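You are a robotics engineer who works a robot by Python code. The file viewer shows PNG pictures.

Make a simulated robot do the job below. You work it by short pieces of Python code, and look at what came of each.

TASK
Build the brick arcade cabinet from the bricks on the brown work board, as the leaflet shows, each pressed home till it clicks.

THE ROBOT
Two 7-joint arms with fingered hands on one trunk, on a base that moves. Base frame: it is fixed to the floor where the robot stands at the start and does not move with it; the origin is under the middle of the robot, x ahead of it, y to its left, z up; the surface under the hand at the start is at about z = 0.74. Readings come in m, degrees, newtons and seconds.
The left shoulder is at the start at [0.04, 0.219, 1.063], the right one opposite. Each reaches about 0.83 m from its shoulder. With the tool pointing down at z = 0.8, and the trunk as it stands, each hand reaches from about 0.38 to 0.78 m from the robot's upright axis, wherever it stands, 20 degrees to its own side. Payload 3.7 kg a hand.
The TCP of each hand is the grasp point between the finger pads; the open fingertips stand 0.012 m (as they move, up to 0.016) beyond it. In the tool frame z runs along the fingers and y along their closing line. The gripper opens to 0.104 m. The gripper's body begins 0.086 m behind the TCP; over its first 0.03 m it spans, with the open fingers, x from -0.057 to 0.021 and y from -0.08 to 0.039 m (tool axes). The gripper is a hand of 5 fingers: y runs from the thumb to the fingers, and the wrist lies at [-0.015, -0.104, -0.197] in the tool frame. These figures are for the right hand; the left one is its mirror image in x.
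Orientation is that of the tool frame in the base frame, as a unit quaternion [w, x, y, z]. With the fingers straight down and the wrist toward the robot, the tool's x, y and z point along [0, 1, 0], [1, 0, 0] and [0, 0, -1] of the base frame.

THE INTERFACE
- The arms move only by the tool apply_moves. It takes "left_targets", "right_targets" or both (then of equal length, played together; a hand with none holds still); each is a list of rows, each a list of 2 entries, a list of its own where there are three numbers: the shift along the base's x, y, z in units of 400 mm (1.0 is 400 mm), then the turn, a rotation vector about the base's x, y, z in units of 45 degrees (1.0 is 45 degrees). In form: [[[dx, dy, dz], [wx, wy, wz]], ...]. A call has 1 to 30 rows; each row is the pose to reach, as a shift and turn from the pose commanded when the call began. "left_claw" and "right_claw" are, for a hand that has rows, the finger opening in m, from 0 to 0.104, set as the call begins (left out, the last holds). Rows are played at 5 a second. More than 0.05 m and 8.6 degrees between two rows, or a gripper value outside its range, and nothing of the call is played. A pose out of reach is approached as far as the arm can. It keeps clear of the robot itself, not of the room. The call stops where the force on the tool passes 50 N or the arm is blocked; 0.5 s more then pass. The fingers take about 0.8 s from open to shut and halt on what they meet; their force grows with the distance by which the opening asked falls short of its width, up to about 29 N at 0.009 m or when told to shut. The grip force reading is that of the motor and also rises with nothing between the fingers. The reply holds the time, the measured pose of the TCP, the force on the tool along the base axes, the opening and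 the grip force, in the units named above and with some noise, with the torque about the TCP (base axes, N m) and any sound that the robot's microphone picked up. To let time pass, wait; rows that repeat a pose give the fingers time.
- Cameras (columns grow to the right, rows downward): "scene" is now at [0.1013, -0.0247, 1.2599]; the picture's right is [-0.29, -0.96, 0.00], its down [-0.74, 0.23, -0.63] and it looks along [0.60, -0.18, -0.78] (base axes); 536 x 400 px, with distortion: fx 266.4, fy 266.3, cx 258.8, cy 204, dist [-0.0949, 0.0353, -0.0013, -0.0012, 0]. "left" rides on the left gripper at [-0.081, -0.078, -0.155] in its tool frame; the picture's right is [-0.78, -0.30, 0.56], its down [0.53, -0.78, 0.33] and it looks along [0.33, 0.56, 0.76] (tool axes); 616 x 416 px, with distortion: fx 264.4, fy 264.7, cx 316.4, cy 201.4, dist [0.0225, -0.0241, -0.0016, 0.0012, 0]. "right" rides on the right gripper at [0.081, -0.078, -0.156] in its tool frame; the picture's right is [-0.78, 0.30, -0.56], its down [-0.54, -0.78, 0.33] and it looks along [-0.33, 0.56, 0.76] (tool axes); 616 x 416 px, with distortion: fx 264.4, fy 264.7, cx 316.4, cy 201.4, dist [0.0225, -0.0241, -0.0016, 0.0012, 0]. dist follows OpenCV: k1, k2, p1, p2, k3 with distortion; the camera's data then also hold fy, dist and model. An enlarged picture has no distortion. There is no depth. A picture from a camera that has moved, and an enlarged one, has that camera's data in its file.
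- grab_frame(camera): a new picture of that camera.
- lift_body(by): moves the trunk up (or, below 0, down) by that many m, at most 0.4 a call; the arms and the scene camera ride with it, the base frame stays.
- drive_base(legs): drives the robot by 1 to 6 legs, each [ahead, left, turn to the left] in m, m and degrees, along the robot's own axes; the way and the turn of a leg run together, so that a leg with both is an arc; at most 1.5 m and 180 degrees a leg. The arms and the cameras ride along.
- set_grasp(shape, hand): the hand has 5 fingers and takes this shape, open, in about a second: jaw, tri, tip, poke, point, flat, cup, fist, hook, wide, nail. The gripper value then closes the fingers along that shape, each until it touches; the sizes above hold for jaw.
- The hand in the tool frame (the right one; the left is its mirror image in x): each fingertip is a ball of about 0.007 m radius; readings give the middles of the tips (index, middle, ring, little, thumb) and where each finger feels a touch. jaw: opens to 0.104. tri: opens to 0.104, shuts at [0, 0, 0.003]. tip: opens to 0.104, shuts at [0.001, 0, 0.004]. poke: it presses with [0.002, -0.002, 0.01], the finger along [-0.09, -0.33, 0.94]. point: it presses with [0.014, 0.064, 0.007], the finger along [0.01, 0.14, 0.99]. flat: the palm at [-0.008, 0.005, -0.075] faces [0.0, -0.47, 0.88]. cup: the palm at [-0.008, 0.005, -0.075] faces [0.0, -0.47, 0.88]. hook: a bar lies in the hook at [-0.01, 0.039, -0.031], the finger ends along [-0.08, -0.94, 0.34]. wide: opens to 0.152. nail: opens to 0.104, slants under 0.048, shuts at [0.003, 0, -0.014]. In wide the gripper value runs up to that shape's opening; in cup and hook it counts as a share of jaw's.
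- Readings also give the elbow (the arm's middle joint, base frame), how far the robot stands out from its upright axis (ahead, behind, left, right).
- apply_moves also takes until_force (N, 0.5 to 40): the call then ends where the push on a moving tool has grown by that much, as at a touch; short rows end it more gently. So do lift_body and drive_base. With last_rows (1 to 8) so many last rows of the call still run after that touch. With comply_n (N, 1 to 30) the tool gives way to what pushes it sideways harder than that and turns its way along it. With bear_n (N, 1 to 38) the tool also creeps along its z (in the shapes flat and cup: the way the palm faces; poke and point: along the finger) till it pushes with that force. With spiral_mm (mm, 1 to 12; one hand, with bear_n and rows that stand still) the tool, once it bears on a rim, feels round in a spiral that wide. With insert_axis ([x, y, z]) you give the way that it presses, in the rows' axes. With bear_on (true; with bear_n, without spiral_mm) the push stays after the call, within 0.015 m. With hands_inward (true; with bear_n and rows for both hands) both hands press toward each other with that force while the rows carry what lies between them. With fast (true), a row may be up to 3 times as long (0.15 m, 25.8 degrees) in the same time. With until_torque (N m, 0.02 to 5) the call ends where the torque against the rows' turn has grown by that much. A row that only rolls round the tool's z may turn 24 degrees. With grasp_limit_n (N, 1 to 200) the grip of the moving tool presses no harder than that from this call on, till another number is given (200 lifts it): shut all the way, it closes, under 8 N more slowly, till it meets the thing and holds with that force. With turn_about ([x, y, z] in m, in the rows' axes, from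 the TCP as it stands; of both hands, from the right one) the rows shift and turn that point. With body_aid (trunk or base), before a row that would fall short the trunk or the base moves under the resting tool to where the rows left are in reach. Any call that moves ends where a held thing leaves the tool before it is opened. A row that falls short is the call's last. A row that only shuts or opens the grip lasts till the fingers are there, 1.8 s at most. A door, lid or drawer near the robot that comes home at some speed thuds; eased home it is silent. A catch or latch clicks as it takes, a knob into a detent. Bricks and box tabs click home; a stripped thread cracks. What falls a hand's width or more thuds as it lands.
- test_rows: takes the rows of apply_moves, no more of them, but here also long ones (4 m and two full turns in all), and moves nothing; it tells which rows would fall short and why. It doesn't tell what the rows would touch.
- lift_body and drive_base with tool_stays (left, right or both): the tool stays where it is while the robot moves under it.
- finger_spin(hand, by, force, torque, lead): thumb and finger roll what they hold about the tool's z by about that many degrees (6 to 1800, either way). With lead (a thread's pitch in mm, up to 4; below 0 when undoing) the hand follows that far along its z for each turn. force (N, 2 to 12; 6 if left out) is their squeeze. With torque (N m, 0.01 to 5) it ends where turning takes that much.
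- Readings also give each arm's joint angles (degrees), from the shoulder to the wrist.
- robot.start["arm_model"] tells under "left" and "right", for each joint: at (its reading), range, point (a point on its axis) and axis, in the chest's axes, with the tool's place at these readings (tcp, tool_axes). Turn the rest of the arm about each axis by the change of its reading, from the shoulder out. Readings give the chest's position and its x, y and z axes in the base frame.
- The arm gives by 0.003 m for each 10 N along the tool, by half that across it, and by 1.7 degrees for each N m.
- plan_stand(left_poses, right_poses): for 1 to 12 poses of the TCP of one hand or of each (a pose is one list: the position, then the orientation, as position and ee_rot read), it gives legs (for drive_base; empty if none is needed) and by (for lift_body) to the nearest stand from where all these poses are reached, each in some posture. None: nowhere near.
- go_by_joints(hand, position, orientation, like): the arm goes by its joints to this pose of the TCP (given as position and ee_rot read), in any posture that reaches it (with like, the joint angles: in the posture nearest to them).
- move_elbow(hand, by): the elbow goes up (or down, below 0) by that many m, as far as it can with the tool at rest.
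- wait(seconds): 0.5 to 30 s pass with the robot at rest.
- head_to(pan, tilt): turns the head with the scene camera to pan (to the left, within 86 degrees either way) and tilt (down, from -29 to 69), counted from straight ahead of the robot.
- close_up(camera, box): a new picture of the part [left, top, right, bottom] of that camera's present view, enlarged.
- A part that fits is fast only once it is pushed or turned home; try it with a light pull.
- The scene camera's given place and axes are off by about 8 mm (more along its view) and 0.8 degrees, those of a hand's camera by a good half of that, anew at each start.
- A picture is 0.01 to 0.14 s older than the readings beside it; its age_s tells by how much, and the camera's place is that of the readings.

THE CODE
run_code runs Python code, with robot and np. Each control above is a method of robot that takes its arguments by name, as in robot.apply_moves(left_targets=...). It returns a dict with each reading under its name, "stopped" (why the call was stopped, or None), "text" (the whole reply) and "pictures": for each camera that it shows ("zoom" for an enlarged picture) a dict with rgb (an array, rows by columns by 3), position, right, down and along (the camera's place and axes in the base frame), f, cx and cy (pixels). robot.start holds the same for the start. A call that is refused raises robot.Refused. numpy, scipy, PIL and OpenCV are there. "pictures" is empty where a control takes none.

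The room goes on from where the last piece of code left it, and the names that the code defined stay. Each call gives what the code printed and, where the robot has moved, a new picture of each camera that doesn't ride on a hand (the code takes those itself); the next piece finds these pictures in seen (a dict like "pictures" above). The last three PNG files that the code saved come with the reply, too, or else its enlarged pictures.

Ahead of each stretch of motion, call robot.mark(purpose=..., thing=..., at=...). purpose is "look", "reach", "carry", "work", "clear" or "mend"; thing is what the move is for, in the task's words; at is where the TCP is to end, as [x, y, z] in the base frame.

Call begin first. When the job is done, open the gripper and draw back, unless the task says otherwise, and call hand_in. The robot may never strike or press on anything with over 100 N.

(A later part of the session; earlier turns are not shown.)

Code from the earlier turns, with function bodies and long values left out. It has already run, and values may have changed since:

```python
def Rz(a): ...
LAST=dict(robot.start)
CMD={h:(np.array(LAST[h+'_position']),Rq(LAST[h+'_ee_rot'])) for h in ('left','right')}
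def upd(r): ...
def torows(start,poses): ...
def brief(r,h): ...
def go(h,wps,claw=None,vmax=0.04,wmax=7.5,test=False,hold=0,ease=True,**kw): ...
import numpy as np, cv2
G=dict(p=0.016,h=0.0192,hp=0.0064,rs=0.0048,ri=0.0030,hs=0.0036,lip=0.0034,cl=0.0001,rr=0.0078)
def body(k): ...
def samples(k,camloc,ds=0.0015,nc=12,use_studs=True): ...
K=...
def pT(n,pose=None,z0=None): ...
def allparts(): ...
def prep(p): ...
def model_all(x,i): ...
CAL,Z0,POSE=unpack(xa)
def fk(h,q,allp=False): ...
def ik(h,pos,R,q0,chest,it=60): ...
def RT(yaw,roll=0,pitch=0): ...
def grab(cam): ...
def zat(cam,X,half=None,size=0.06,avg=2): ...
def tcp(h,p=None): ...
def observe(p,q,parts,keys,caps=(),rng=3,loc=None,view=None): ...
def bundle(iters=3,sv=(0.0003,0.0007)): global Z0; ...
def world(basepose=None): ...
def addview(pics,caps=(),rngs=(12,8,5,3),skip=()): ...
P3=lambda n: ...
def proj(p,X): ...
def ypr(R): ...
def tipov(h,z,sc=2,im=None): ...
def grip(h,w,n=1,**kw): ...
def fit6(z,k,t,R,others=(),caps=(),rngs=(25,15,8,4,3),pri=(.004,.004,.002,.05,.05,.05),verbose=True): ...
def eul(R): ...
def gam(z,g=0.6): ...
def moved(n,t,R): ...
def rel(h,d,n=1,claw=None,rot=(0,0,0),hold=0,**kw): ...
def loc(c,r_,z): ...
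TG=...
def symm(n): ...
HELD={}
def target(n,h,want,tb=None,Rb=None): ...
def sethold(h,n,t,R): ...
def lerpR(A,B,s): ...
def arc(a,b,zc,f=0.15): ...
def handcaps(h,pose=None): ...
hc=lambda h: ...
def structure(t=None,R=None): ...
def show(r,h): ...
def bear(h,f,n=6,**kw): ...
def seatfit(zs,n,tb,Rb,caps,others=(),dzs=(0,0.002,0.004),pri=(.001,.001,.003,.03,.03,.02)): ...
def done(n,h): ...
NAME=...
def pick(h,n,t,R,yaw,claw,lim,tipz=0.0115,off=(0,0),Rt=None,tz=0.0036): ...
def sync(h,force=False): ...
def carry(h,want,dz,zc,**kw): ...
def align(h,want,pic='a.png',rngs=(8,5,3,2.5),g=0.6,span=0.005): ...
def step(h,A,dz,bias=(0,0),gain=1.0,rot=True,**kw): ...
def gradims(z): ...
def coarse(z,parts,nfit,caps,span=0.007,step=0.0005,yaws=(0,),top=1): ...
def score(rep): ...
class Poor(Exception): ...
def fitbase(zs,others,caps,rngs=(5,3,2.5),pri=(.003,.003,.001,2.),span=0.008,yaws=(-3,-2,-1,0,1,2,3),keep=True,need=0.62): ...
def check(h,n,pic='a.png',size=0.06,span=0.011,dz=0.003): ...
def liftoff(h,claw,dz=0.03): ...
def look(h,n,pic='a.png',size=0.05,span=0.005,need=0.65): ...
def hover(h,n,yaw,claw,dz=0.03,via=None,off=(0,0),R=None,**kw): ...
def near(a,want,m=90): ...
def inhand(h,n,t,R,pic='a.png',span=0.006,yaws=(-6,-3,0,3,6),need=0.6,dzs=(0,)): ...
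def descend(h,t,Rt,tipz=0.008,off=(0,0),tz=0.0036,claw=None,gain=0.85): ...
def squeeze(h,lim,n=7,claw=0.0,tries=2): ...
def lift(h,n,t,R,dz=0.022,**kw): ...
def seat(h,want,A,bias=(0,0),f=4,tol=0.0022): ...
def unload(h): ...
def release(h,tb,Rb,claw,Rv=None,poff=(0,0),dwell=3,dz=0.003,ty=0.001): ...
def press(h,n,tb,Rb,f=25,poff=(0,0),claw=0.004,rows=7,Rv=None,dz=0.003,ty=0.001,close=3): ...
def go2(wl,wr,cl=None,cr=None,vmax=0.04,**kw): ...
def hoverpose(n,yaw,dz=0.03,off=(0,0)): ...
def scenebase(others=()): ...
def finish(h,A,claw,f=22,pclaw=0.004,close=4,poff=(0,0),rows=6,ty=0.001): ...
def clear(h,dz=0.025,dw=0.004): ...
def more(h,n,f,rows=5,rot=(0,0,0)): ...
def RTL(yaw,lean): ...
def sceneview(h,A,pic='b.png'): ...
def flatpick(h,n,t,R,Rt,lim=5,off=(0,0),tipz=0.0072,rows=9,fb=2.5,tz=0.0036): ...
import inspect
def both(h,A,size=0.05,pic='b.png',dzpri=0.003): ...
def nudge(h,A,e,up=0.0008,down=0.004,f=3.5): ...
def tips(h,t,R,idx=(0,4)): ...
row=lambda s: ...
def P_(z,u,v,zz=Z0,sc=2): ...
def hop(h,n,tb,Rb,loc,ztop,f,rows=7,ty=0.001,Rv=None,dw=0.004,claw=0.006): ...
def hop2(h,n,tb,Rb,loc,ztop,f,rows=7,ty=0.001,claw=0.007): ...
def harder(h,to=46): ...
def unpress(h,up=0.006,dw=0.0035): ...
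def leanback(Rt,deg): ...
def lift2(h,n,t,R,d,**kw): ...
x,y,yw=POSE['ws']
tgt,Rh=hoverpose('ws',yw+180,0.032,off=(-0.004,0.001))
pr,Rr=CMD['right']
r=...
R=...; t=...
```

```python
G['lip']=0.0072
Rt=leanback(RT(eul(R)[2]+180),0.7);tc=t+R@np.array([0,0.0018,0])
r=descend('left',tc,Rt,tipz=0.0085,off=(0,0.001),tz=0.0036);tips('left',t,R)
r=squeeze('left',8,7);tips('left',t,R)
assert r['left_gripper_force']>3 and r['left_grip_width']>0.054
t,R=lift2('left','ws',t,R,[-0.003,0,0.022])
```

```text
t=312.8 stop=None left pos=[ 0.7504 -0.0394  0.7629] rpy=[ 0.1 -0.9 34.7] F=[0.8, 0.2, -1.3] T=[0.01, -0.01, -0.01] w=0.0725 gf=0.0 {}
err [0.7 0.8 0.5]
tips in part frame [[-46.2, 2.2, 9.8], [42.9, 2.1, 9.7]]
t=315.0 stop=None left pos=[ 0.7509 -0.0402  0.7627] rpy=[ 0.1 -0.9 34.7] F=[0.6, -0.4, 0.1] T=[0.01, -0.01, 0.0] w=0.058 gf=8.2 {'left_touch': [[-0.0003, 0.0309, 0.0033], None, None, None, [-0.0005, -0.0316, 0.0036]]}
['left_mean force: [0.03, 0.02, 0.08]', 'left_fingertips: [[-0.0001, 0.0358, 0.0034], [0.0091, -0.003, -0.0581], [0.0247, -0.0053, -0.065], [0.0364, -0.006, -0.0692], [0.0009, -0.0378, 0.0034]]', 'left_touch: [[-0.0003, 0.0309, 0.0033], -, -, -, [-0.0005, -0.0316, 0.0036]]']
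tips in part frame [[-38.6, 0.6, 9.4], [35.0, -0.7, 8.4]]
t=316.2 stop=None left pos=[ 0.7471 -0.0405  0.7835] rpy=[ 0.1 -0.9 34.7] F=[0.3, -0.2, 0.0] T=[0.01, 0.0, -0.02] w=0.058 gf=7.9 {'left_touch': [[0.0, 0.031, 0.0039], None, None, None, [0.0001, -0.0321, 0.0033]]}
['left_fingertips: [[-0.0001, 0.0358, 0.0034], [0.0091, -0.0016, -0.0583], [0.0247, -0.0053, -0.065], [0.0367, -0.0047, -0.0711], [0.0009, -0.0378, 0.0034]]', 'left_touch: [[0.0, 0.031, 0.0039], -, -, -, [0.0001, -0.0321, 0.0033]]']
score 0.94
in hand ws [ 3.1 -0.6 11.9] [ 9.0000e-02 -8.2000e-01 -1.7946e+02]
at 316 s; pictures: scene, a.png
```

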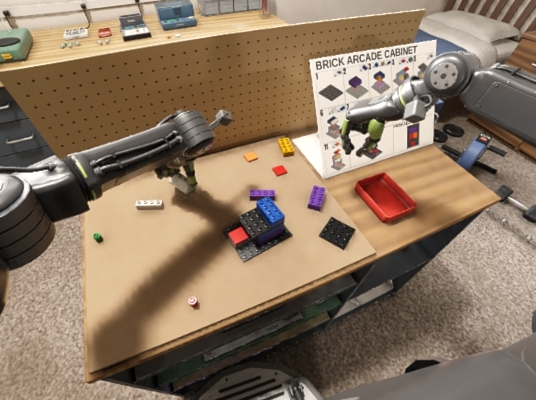

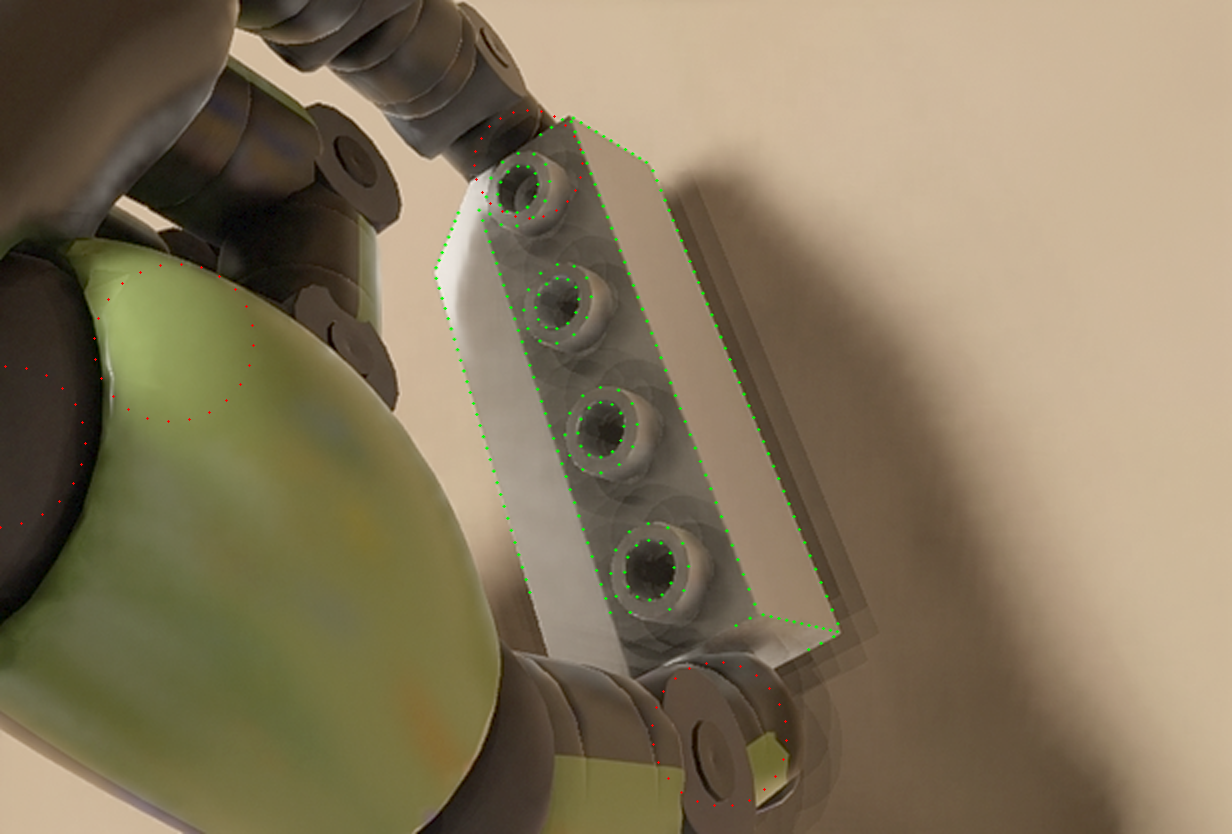

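```python
def carry2(h,want,dz,zc,bias=(0,0),**kw):
    n=HELD[h][0];tp,Rp,pt,Rt=target(n,h,want);hov=pt+[0,0,dz]+pT('base')[1]@np.r_[bias,0]
    print('hand yaw',ypr(Rt))
    robot.mark(purpose='carry',thing=NAME[n],at=[float(a) for a in pt])
    r=go(h,arc(CMD[h],(hov,Rt),zc),vmax=0.035,**kw);assert r['stopped'] is None,r['stopped']
    sync(h);print('err',np.round((tcp(h)[0]-hov)*1000,1))
print(symm('ws'))
zs,st=scenebase()
carry2('left',14,0.013,0.835,bias=(-0.007,0))
A=align('left',14);e=both('left',A,size=0.06)
```

```text
360
base offset [ 0.51  1.56  0.09 -0.01] score 0.94
base now [  0.561   -0.1818 -75.81  ]
hand yaw [ 0.1  -0.82 13.65]
t=318.7 stop=None left pos=[ 0.56   -0.1777  0.8233] rpy=[ 0.1 -0.7 13.8] F=[0.6, 0.2, -0.7] T=[0.03, 0.0, 0.0] w=0.058 gf=8.4 {'left_touch': [[0.0003, 0.0312, 0.0047], None, None, None, [-0.0002, -0.032, 0.0028]]}
err [-1.2  1.  -3.3]
fit: [(0, 277, 0.27, 0.93)]
in hand ws [ 2.9 -0.9 11.6] [-1.7000e-01 -1.1200e+00 -1.7925e+02]
base offset [ 0.11  0.98  0.41 -0.03] score 0.88
base now [  0.5611  -0.1809 -75.84  ]
part off seat (plate axes, mm) [-7.1  -1.58  9.57] turn [0.14 0.42 0.37] sd [0.32 0.43 0.67] [0.34 0.47 0.28]
base offset [-0.21 -0.95  0.36  0.04] score 0.89
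both: off seat [-7.21 -1.45  9.38] turn [-0.28  0.3   0.31] sd [0.11 0.18 0.18] score 0.89
at 319 s; pictures: scene, a.png, b.png
```

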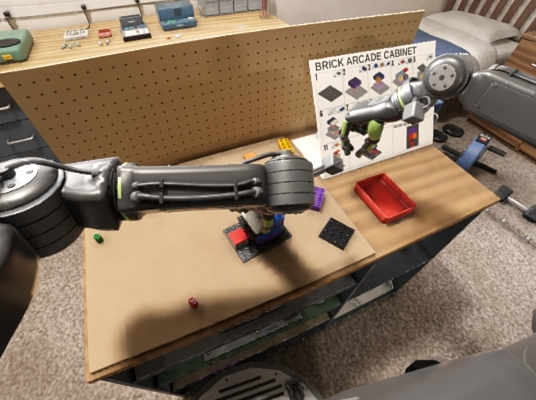

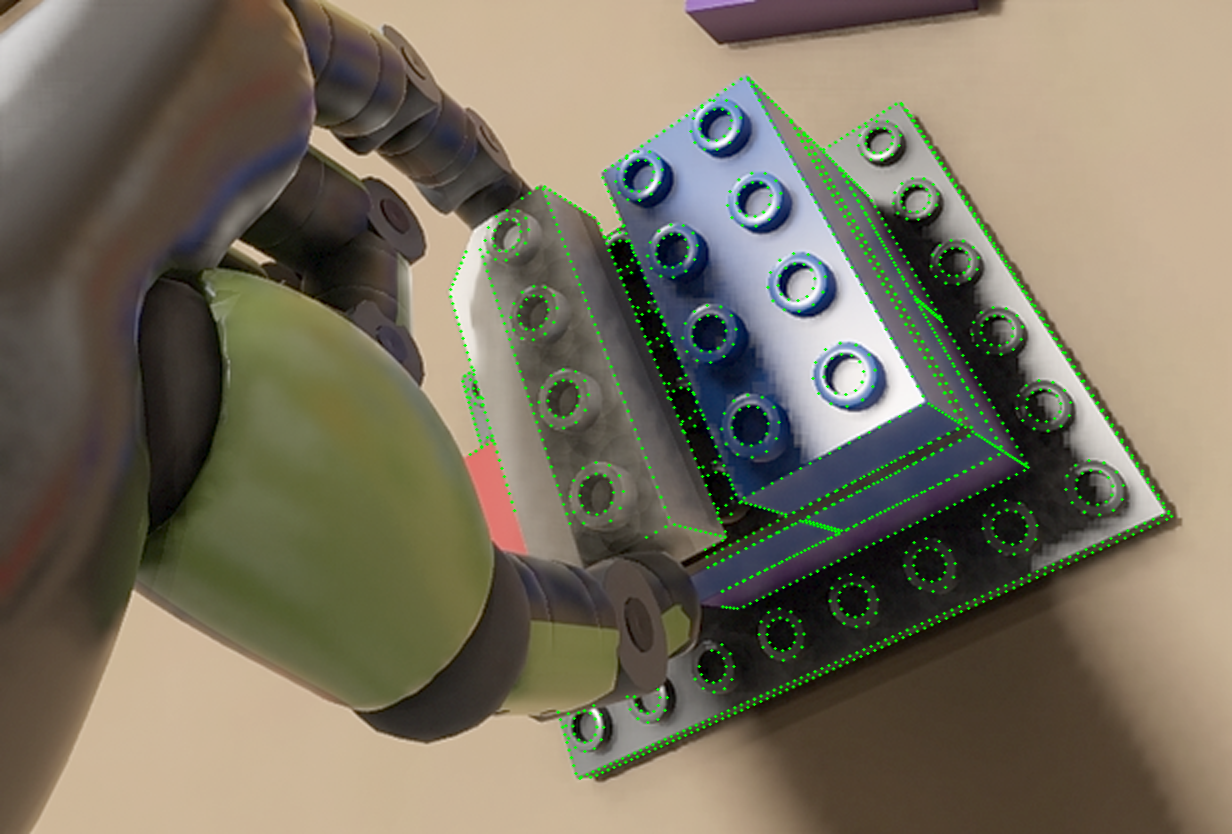

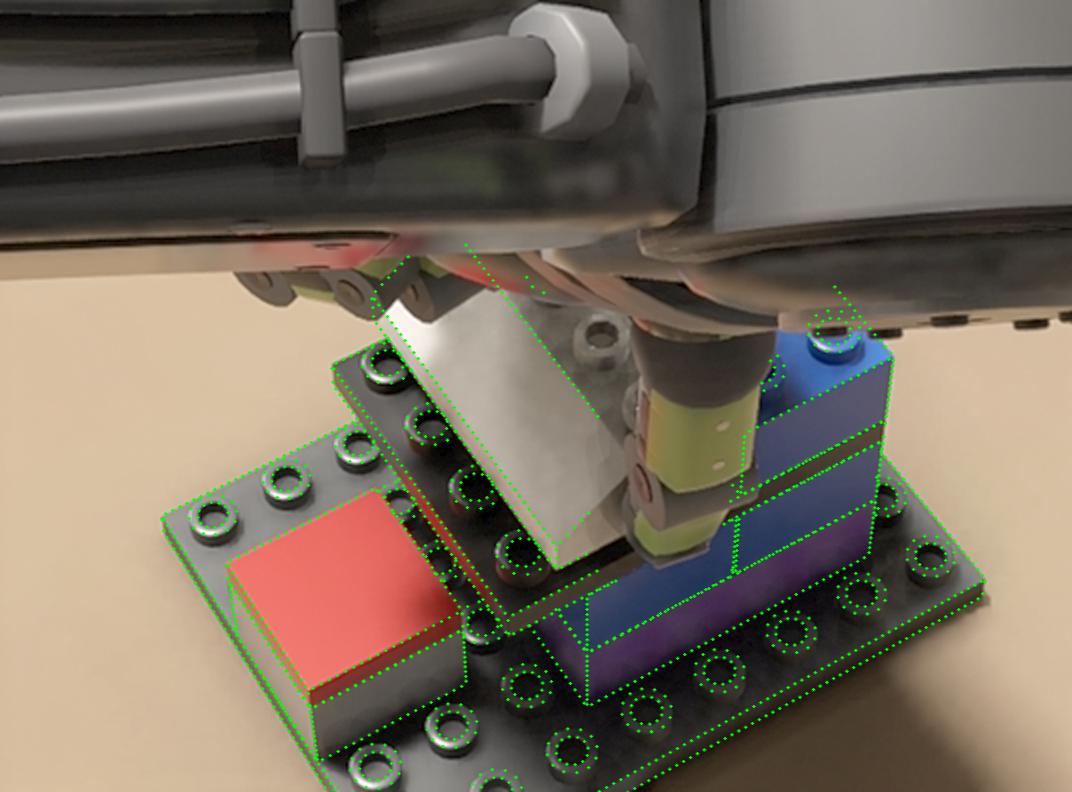

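```python
def seat2(h,want,A,e,bias=(0,0),f=3.5,size=0.06,useboth=True,dz=0.0065):
    n=HELD[h][0];eh=A['Rb'].T@(A['t']-A['tp']);A=dict(A);A['pt']=A['pt']-A['Rb']@(e-eh)
    r=step(h,A,dz,bias=bias,gain=1.0,vmax=0.005);assert r['stopped'] is None
    A=align(h,want,span=0.004);e=both(h,A,size=size) if useboth else A['Rb'].T@(A['t']-A['tp'])
    if np.hypot(*(e[:2]-bias))>0.0025: print('still off; not lowered');return A,e
    robot.mark(purpose='work',thing=NAME[n],at=[float(a) for a in A['pt']])
    pc,Rc=CMD[h];d=-A['Rb']@np.r_[e[:2]-np.array(bias)*0.2,0];dn=e[2]-0.0005;m=max(2,int(np.ceil(dn/0.0014)))
    poses=[(pc+d,Rc)]+[(pc+d-[0,0,dn*(i+1)/m],Rc) for i in range(m)]
    r=upd(robot.apply_moves(**{h+'_targets':torows(CMD[h],poses)},until_force=f));brief(r,h)
    if r['stopped']: sync(h,True);CMD[h]=(CMD[h][0]-[0,0,0.0005*max(0,r[h+'_force'][2])],CMD[h][1])
    else: CMD[h]=poses[-1]
    A=align(h,want);e=both(h,A,size=size) if useboth else A['Rb'].T@(A['t']-A['tp'])
    return A,e
A,e=seat2('left',14,A,e,bias=(-0.001,0))
```

```text
t=319.5 stop=None left pos=[ 0.5619 -0.1837  0.8211] rpy=[-0.2 -1.2 13.3] F=[-0.1, -0.3, 0.1] T=[0.03, -0.03, 0.04] w=0.0582 gf=7.8 {'left_touch': [[-0.0013, 0.0317, 0.0043], None, None, None, [0.0007, -0.0331, 0.0034]]}
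fit: [(0, 272, 0.3, 0.82)]
in hand ws [ 2.9 -1.2 11.2] [ -0.31  -1.39 178.59]
base offset [ 0.58 -0.21 -0.77  0.  ] score 0.87
base now [  0.5617  -0.1811 -75.84  ]
part off seat (plate axes, mm) [-1.13 -0.74  9.29] turn [ 0.17  0.35 -2.32] sd [0.37 0.49 0.75] [0.39 0.52 0.33]
base offset [-0.86 -0.86  0.35  0.04] score 0.91
both: off seat [-1.49 -0.28  8.67] turn [ 0.04  0.41 -2.55] sd [0.12 0.19 0.18] score 0.88
t=321.7 stop=stopped in row 7 (left hand): the force on the tool changed by as much as was asked; the commanded pose now lies on the row's line, as far along as the tool got left pos=[ 0.564  -0.1847  0.8173] rpy=[-0.2 -1.2 13.3] F=[-0.5, -0.7, 1.5] T=[0.03, -0.01, 0.0] w=0.0571 gf=8.2 {'left_touch': [[-0.0004, 0.0307, 0.0043], None, None, None, [-0.0007, -0.0331, 0.0027]]}
fit: [(0, 276, 0.22, 0.8)]
in hand ws [ 2.3 -1.2 10.9] [  -0.83   -1.15 -179.12]
base offset [ 1.83 -0.5  -0.48 -0.03] score 0.88
base now [  0.5635  -0.1816 -75.87  ]
part off seat (plate axes, mm) [ 0.22 -0.2   3.65] turn [0.57 0.22 0.05] sd [0.36 0.48 0.74] [0.39 0.48 0.31]
base offset [-1.33 -0.54  0.37 -0.02] score 0.89
both: off seat [ 0.01 -0.02  3.31] turn [-0.02  0.72  0.03] sd [0.12 0.2  0.18] score 0.89
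at 322 s; pictures: scene, a.png, b.png
```

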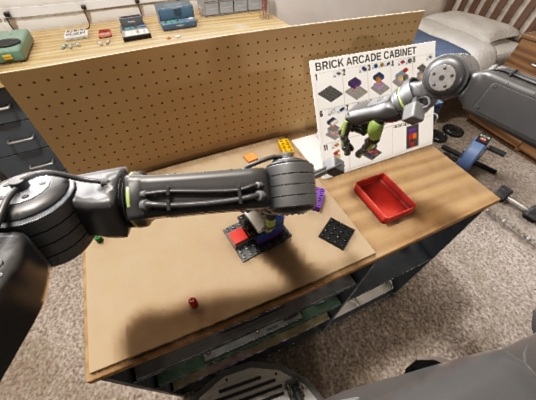

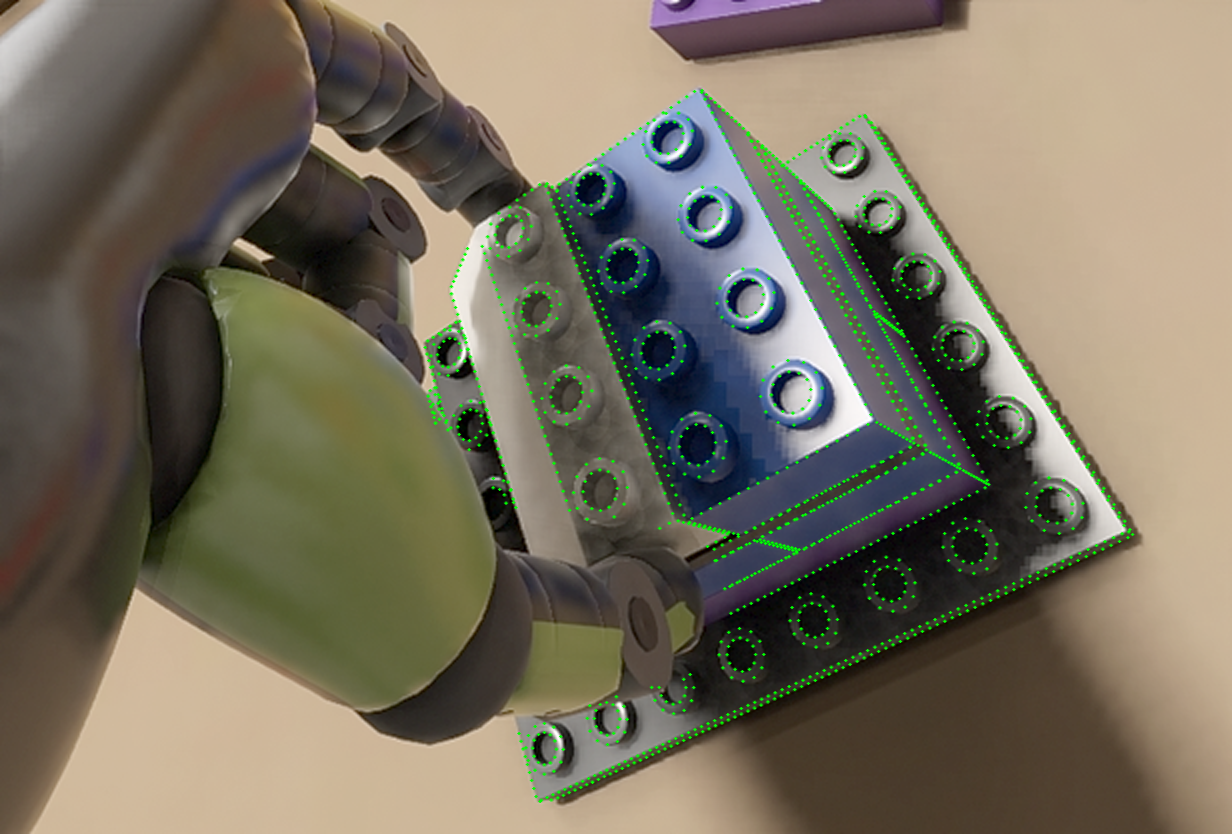

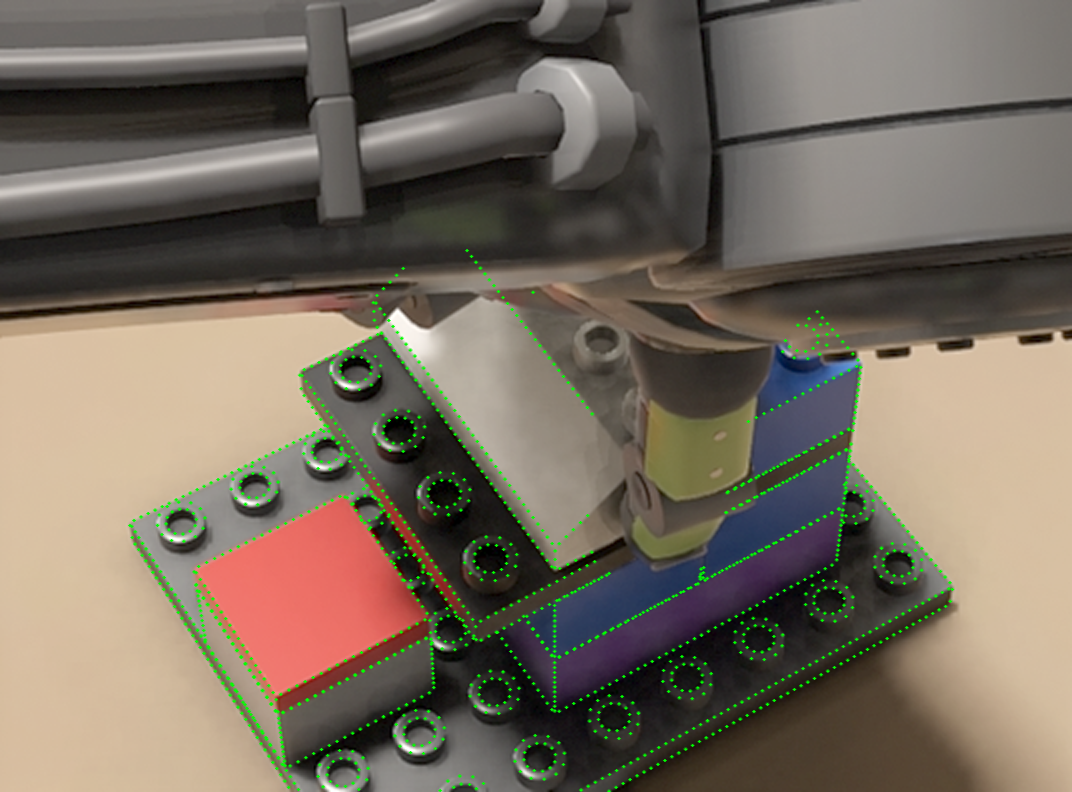

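```python
ok=finish('left',A,0.072,f=34,pclaw=0.0165,close=5,poff=(0.0012,0),rows=8,ty=-0.0017)
```

```text
t=324.2 stop=None left pos=[ 0.5664 -0.1823  0.8431] rpy=[ 0.1 -0.1 14.1] F=[0.3, -0.3, 0.4] T=[-0.01, -0.01, 0.0] w=0.0703 gf=0.0 {}
base offset [-0.7   0.82 -0.86 -0.09] score 0.86
base now [  0.5628  -0.1808 -75.96  ]
base offset [-0.02  0.02 -0.84  0.  ] score 0.88
base now [  0.5628  -0.1807 -75.96  ]
ws off seat mm [ 0.06 -0.03  3.42] turn [0.1  0.95 0.07] score 0.96 sd z 0.74
t=325.9 stop=None left pos=[ 0.565  -0.1827  0.8402] rpy=[ 0.1 -0.2 14.1] F=[0.7, 1.0, 0.7] T=[0.02, 0.03, 0.01] w=0.0148 gf=0.0 {}
t=328.0 stop=None left pos=[ 0.5644 -0.1835  0.8309] rpy=[-0.7 -0.4 14.2] F=[-4.3, 1.5, 31.0] T=[-0.13, 0.29, 0.0] w=0.0175 gf=6.4 {'left_touch': [[-0.0029, 0.0114, 0.0081], None, None, None, [-0.0042, -0.0149, 0.0113]]}
['left_mean force: [-2.2, 1.4, 22.24]', 'left_fingertips: [[-0.0011, 0.0121, 0.0043], [0.0088, -0.0028, -0.0546], [0.025, -0.0074, -0.0614], [0.0359, -0.0084, -0.0675], [0.0014, -0.0125, 0.0019]]', 'left_touch: [[-0.0029, 0.0114, 0.0081], -, -, -, [-0.0042, -0.0149, 0.0113]]']
HEARD: None
base offset [ 1.23  0.43 -0.37  0.01] score 0.87
base now [  0.564   -0.1803 -75.95  ]
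base offset [-0.02  0.01 -0.35  0.  ] score 0.9
base now [  0.564   -0.1803 -75.95  ]
ws off seat mm [ 0.14 -0.01  0.6 ] turn [0.07 1.36 0.07] score 0.91 sd z 0.73
NOT DONE
at 328 s; pictures: scene, b.png, a.png
```

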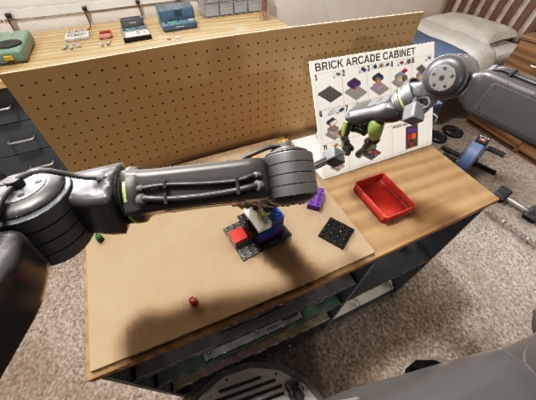

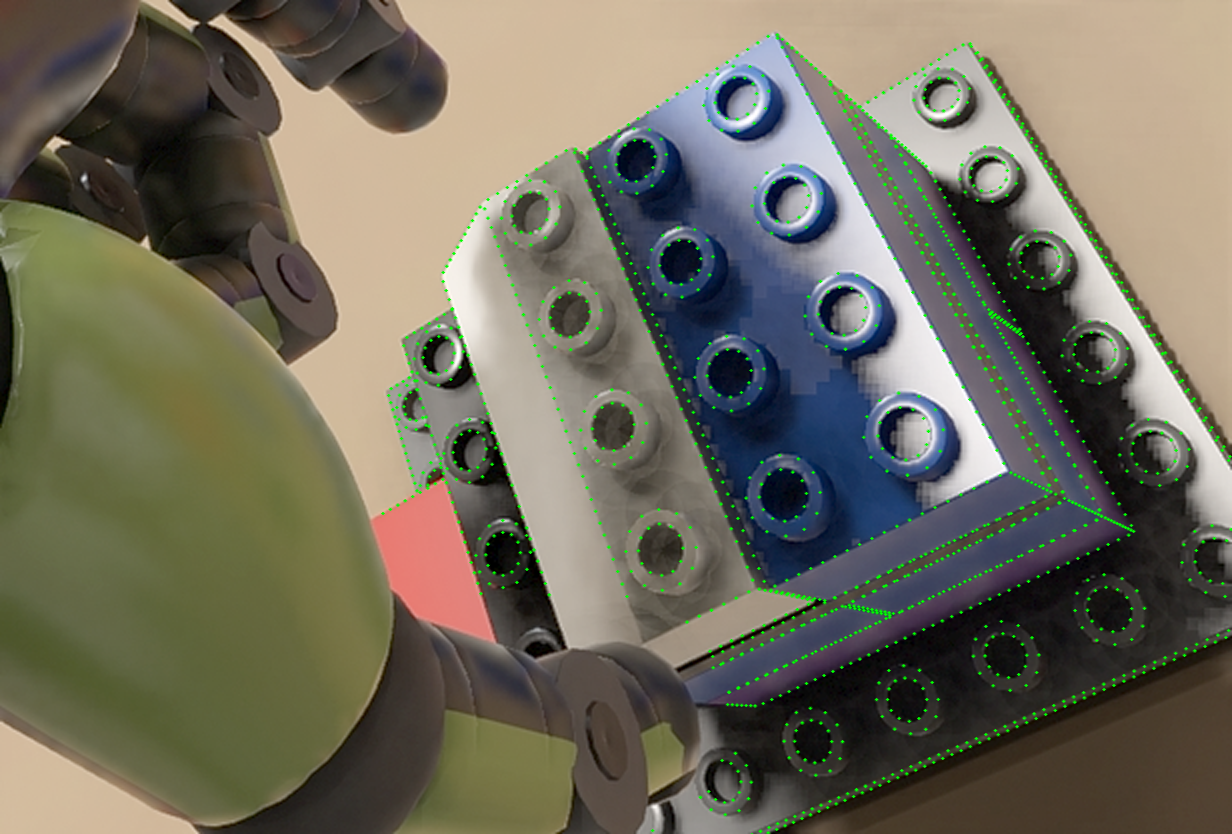

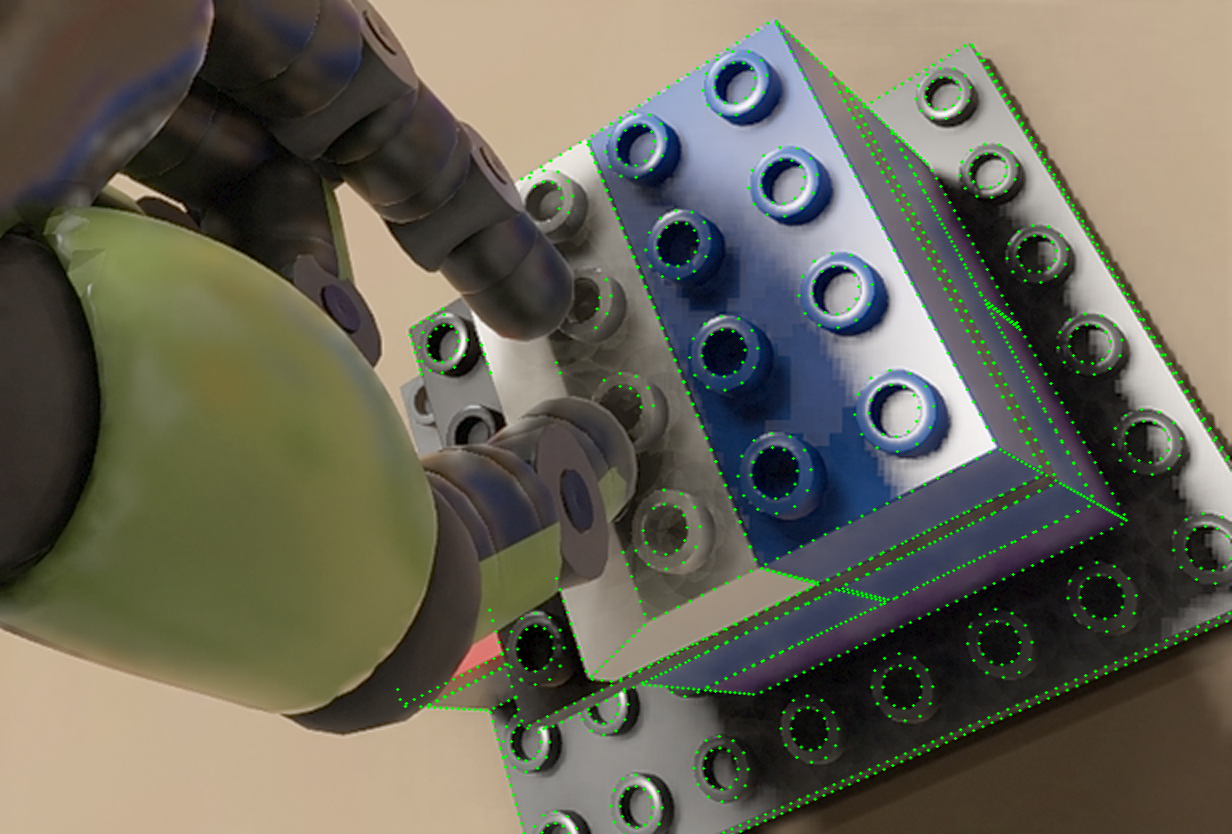

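```python
xt=CMD['left'][1][:,0];ax=-np.cross(xt,[0,0,1])
ok=more('left','ws',38,rows=6,rot=ax*3)
```

```text
t=329.4 stop=None left pos=[ 0.5631 -0.1836  0.8298] rpy=[-3.8 -0.5 14.2] F=[-4.8, 3.1, 37.2] T=[-0.15, 0.22, 0.02] w=0.0182 gf=5.3 {'left_touch': [[-0.0037, 0.0101, 0.0095], None, None, None, [-0.0032, -0.0132, 0.0104]]}
['left_mean force: [-5.18, 4.41, 37.29]', 'left_fingertips: [[-0.0011, 0.0121, 0.0043], [0.0079, -0.002, -0.0575], [0.0241, -0.0046, -0.0652], [0.0368, -0.0056, -0.07], [-0.0002, -0.0123, 0.0004]]', 'left_touch: [[-0.0037, 0.0101, 0.0095], -, -, -, [-0.0032, -0.0132, 0.0104]]']
HEARD: None
base offset [-0.37 -1.06 -0.07 -0.12] score 0.85
base now [  0.5636  -0.1814 -76.07  ]
base offset [-0.02  0.01 -0.06  0.  ] score 0.89
base now [  0.5636  -0.1814 -76.07  ]
ws off seat mm [0.11 0.05 0.43] turn [0.04 1.21 0.04] score 0.9 sd z 0.75
NOT DONE
at 329 s; pictures: scene, a.png
```

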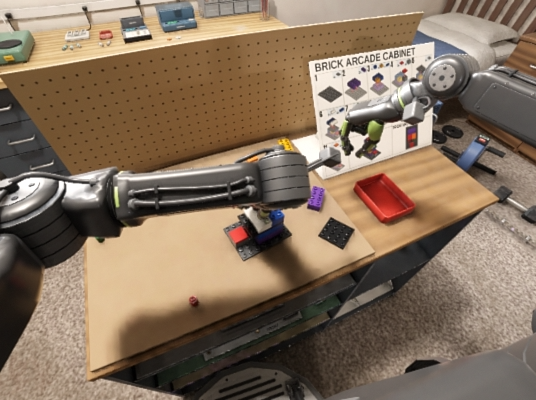

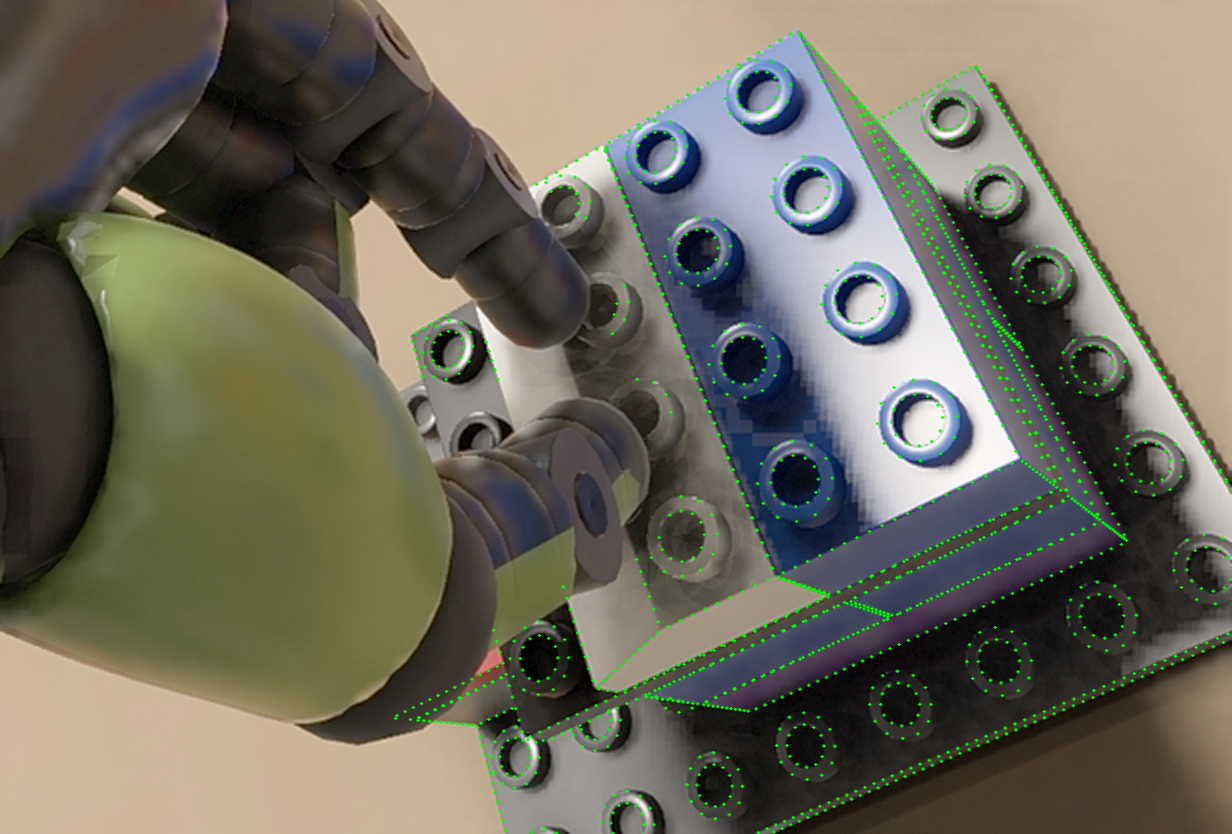

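```python
def lean_press(h,side,to=44,n=6):
    F=LAST[h+'_force'][2];dz=float(np.clip((to-F)*0.0006,0.0,0.008));d=np.array(side,float)+[0,0,-dz]
    rows=[[list(map(float,d*min(1,(i+1)/3)/0.4)),[0,0,0]] for i in range(n)]
    r=upd(robot.apply_moves(**{h+'_targets':rows}));brief(r,h);print('HEARD:',r.get('heard'))
    if r['stopped']: sync(h,True)
    else: CMD[h]=(CMD[h][0]+d,CMD[h][1])
    return r
tb,Rb=pT('base')
r=lean_press('left',-Rb[:,0]*0.0022+np.array([-0.001,0,0]),44)
tb,Rb,t,R=check('left','ws',dz=0.0)
```

```text
t=330.9 stop=None left pos=[ 0.5629 -0.183   0.83  ] rpy=[-4.2 -0.9 14.2] F=[-1.7, 1.4, 43.6] T=[-0.21, 0.13, -0.02] w=0.0189 gf=7.6 {'left_touch': [[-0.0038, 0.0127, 0.0082], None, None, None, [-0.003, -0.0141, 0.01]], 'heard': 'click'}
HEARD: click
base offset [-0.31 -0.54 -0.07  0.09] score 0.91
base now [  0.5633  -0.1819 -75.98  ]
base offset [-0.02  0.01 -0.04 -0.  ] score 0.91
base now [  0.5633  -0.1819 -75.98  ]
ws off seat mm [0.09 0.02 0.2 ] turn [ 0.06  0.13 -0.  ] score 0.92 sd z 0.72
at 331 s; pictures: scene, a.png
```

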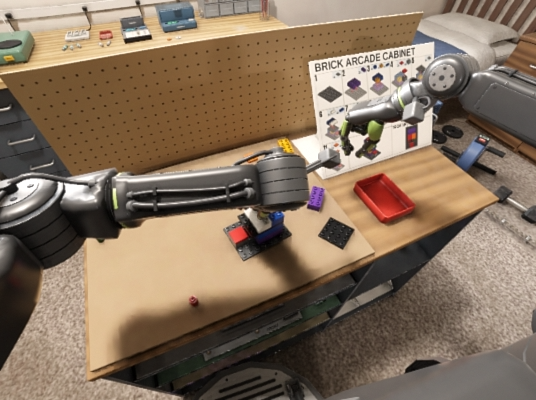

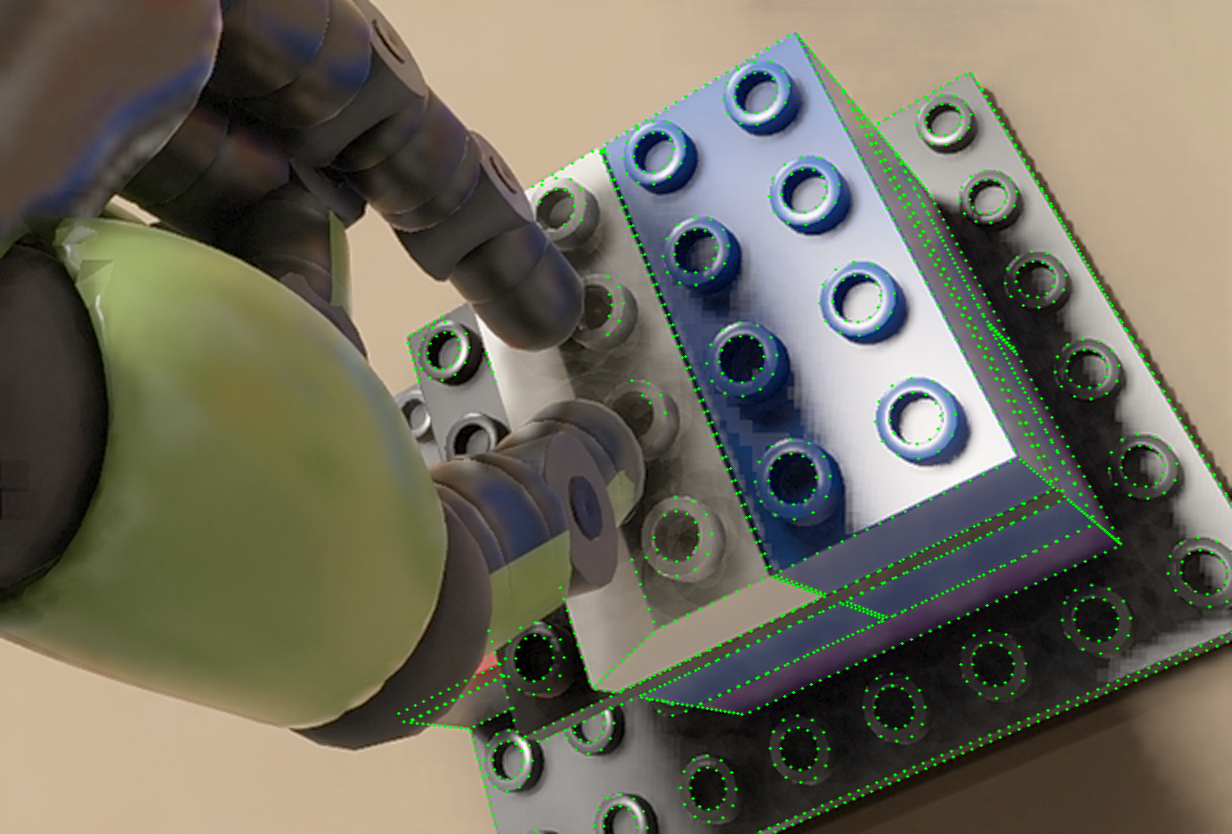

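```python
done('ws','left')
ch=np.array(LAST['chest position']);ql=LAST['left_joint angles'];print(ql)
for n in ('rR','gR'):
    x,y,_=POSE[n]
    for a in (-80,-65,-50,-30,-10,14):
        q,e,er,m,el=ik('left',[x,y,Z0+0.012],RT(a),ql,ch);print(n,a,np.round(q),round(e,4),round(er,1),round(m,1),el.round(2))
    q,e,er,m,el=ik('left',tb+Rb@TG[n][0]+[0,0,0.012],RT(14),ql,ch);print(' place',np.round(q),round(e,4),round(er,1),round(m,1),el.round(2))
```

```text
[80.9, -6.9, -91.4, 91.9, 44.3, -100.5, 110.7]
rR -80 [  81.   43. -106.  127.   64.  -41.   11.] 0.0 0.0 16.7 [0.41 0.37 1.03]
rR -65 [  77.   43. -104.  132.   46.  -48.   37.] 0.0 0.0 11.8 [0.4  0.37 1.02]
rR -50 [  74.   41. -103.  136.   34.  -60.   58.] 0.0 0.0 8.1 [0.41 0.36 1.  ]
rR -30 [  74.   34. -105.  138.   27.  -78.   83.] 0.0 0.0 5.7 [0.43 0.33 1.  ]
rR -10 [  83.   23. -114.  137.   31.  -91.  112.] 0.0 0.0 6.7 [0.46 0.27 1.03]
rR 14 [  92.    8. -120.  132.   49.  -97.  144.] 0.0 0.0 12.0 [0.48 0.2  1.08]
 place [  93.   -5. -105.   90.   58.  -89.  114.] 0.0 0.0 17.6 [0.48 0.12 1.09]
gR -80 [ 76.  49. -90.  76. 117. -58. -65.] 0.0 0.0 46.8 [0.38 0.39 1.02]
gR -65 [ 78.  53. -94.  85. 110. -46. -45.] 0.0 0.0 52.6 [0.37 0.41 1.03]
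gR -50 [ 81.  55. -98.  92.  95. -38. -18.] 0.0 0.0 48.6 [0.36 0.42 1.04]
gR -30 [ 79.  56. -98. 100.  67. -40.  24.] 0.0 0.0 43.6 [0.35 0.42 1.04]
gR -10 [ 77.  55. -95. 106.  47. -52.  56.] 0.0 0.0 38.4 [0.36 0.42 1.03]
gR 14 [ 77.  49. -96. 107.  40. -71.  84.] 0.0 0.0 37.0 [0.38 0.4  1.03]
 place [  95.   -9. -107.   96.   61.  -91.  123.] 0.0 0.0 14.1 [0.48 0.1  1.1 ]
at 331 s; pictures: none, as the robot has not moved
```

```python
clear('left',0.016)
x,y,_=POSE['rR'];tgt,Rh=hoverpose('rR',14,0.03,off=(0.0005,0.0015))
pc,Rc=CMD['left'];w=[(pc+[-0.02,0.04,0.004],RT(14)),(tgt+[0.02,-0.03,0.025],RT(14)),(tgt,Rh)]
r=go('left',w+[(tgt-[0,0,0.03],Rh)],test=True)
```

```text
t=332.0 stop=None left pos=[ 0.5646 -0.1806  0.8456] rpy=[-2.9 -0.1 14.2] F=[0.2, -0.6, -0.2] T=[0.01, -0.02, 0.0] w=0.0219 gf=0.0 {}
every row is in reach
left fingertips at the last pose, as now bent (base frame): [[0.462, -0.013, 0.757], [0.438, -0.011, 0.809], [0.431, 0.005, 0.818], [0.427, 0.015, 0.823], [0.425, -0.022, 0.758]]
at 332 s; pictures: scene
```

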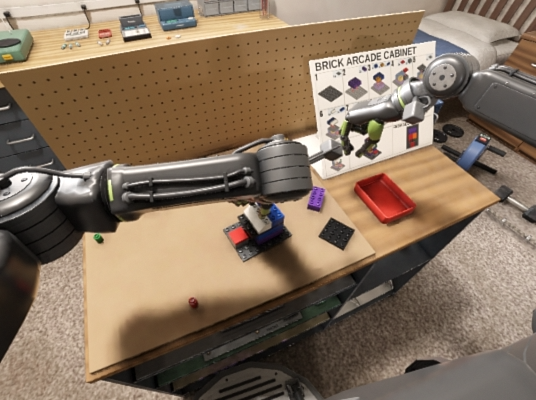

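```python
robot.mark(purpose='reach',thing=NAME['rR'],at=[float(x),float(y),float(Z0+0.012)])
r=go('left',w,claw=0.028);sync('left');print(r['left_joint angles'],tcp('left')[0]-tgt,r['left_fingertips'])
t,R=look('left','rR',size=0.035)
```

```text
t=333.8 stop=None left pos=[ 0.4439 -0.0168  0.7923] rpy=[-0.  -0.2 14.1] F=[0.3, 0.5, 0.0] T=[0.02, -0.01, 0.01] w=0.0255 gf=0.0 {}
[90.0, 11.6, -109.9, 135.4, 51.5, -104.8, 139.2] [-0.00168444 -0.0001191   0.00039194] [[-0.0016, 0.021, 0.0045], [0.0083, -0.0042, -0.0477], [0.024, -0.0075, -0.0558], [0.0366, -0.0078, -0.0622], [-0.0006, -0.0226, 0.0023]]
rR seen off [-0.93 -0.53 -0.    0.  ] score 0.7
at 334 s; pictures: scene, a.png
```

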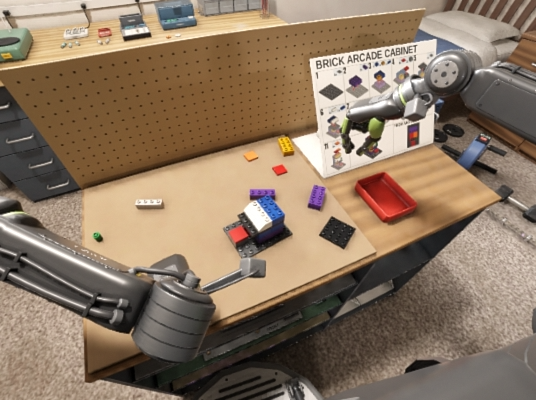

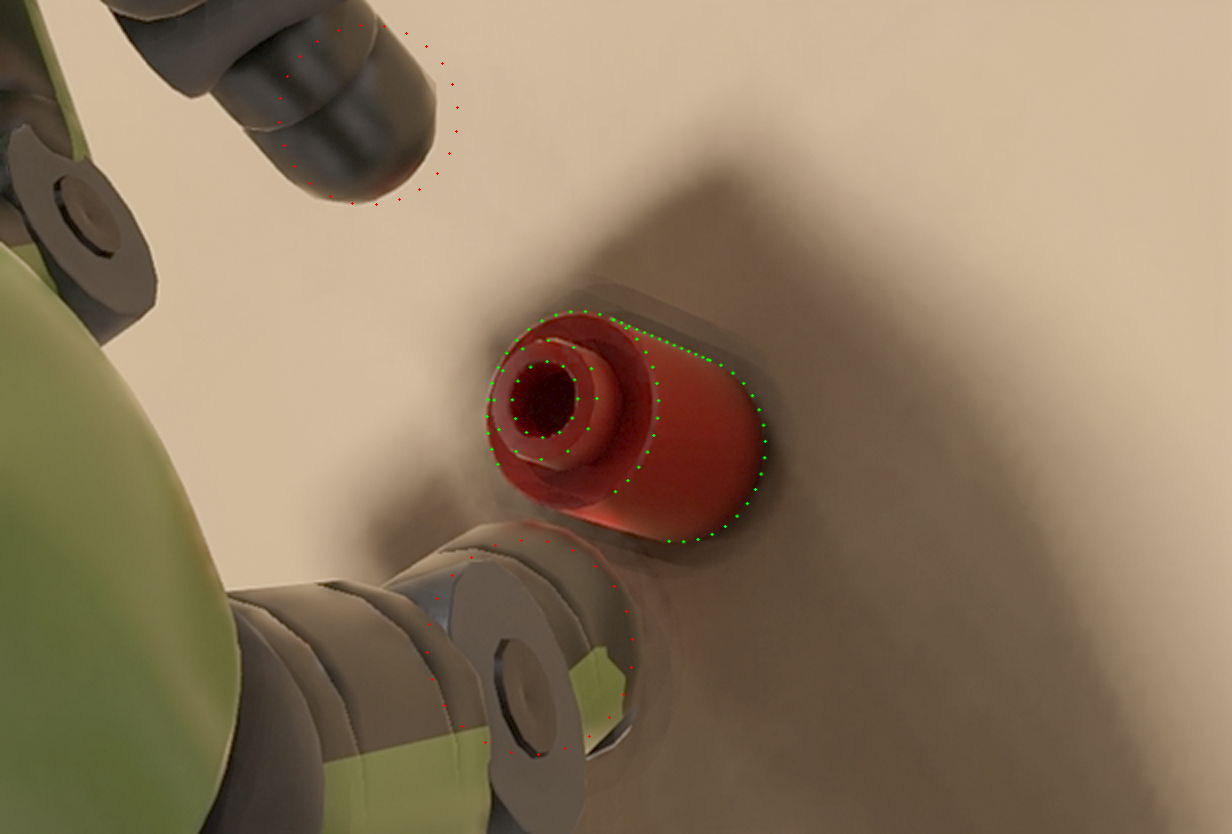

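```python
Rt=leanback(RT(14),2.5)
r=descend('left',t,Rt,tipz=0.0108,off=(0.0005,0.001),tz=0.0033);tips('left',t,Rz(14-90))
r=squeeze('left',5,7);tips('left',t,Rz(14-90))
assert r['left_gripper_force']>2 and r['left_grip_width']>0.007
t,R=lift2('left','rR',t,R,[0.004,-0.004,0.022],need=0.5)
```

```text
t=335.1 stop=None left pos=[ 0.4435 -0.0189  0.764 ] rpy=[-0.1 -2.5 14.1] F=[0.3, -0.2, 0.0] T=[-0.01, -0.02, 0.0] w=0.0255 gf=0.1 {}
err [ 1.6 -0.6 -1.1]
tips in part frame [[2.0, 23.4, 9.5], [1.0, -20.2, 9.7]]
t=337.2 stop=None left pos=[ 0.4437 -0.0185  0.7641] rpy=[-0.1 -2.5 14.1] F=[-0.7, -0.4, -0.1] T=[-0.03, 0.0, -0.04] w=0.0106 gf=4.9 {'left_touch': [[-0.0007, 0.0074, 0.0047], None, None, None, [0.0001, -0.0094, 0.0031]]}
['left_mean force: [-0.04, -0.01, 0.1]', 'left_fingertips: [[-0.0012, 0.0118, 0.004], [0.0081, -0.0033, -0.0564], [0.0242, -0.0045, -0.0642], [0.0369, -0.0069, -0.0697], [0.0004, -0.0157, 0.0024]]', 'left_touch: [[-0.0007, 0.0074, 0.0047], -, -, -, [0.0001, -0.0094, 0.0031]]']
tips in part frame [[1.3, 14.5, 9.7], [-0.3, -13.1, 10.0]]
t=338.3 stop=None left pos=[ 0.4475 -0.0214  0.7842] rpy=[-0.1 -2.5 14.1] F=[0.1, -1.2, 0.4] T=[0.02, 0.03, 0.0] w=0.0106 gf=5.1 {'left_touch': [[-0.0001, 0.0068, 0.0036], None, None, None, [-0.0005, -0.0095, 0.0033]]}
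['left_fingertips: [[-0.0012, 0.0118, 0.004], [0.0081, -0.0033, -0.0564], [0.0242, -0.0045, -0.0642], [0.0369, -0.0069, -0.0697], [0.0004, -0.0157, 0.0024]]', 'left_touch: [[-0.0001, 0.0068, 0.0036], -, -, -, [-0.0005, -0.0095, 0.0033]]']
score 0.87
in hand rR [ 1.2 -1.6 13. ] [-0.2   2.55 -5.62]
at 338 s; pictures: scene, a.png
```

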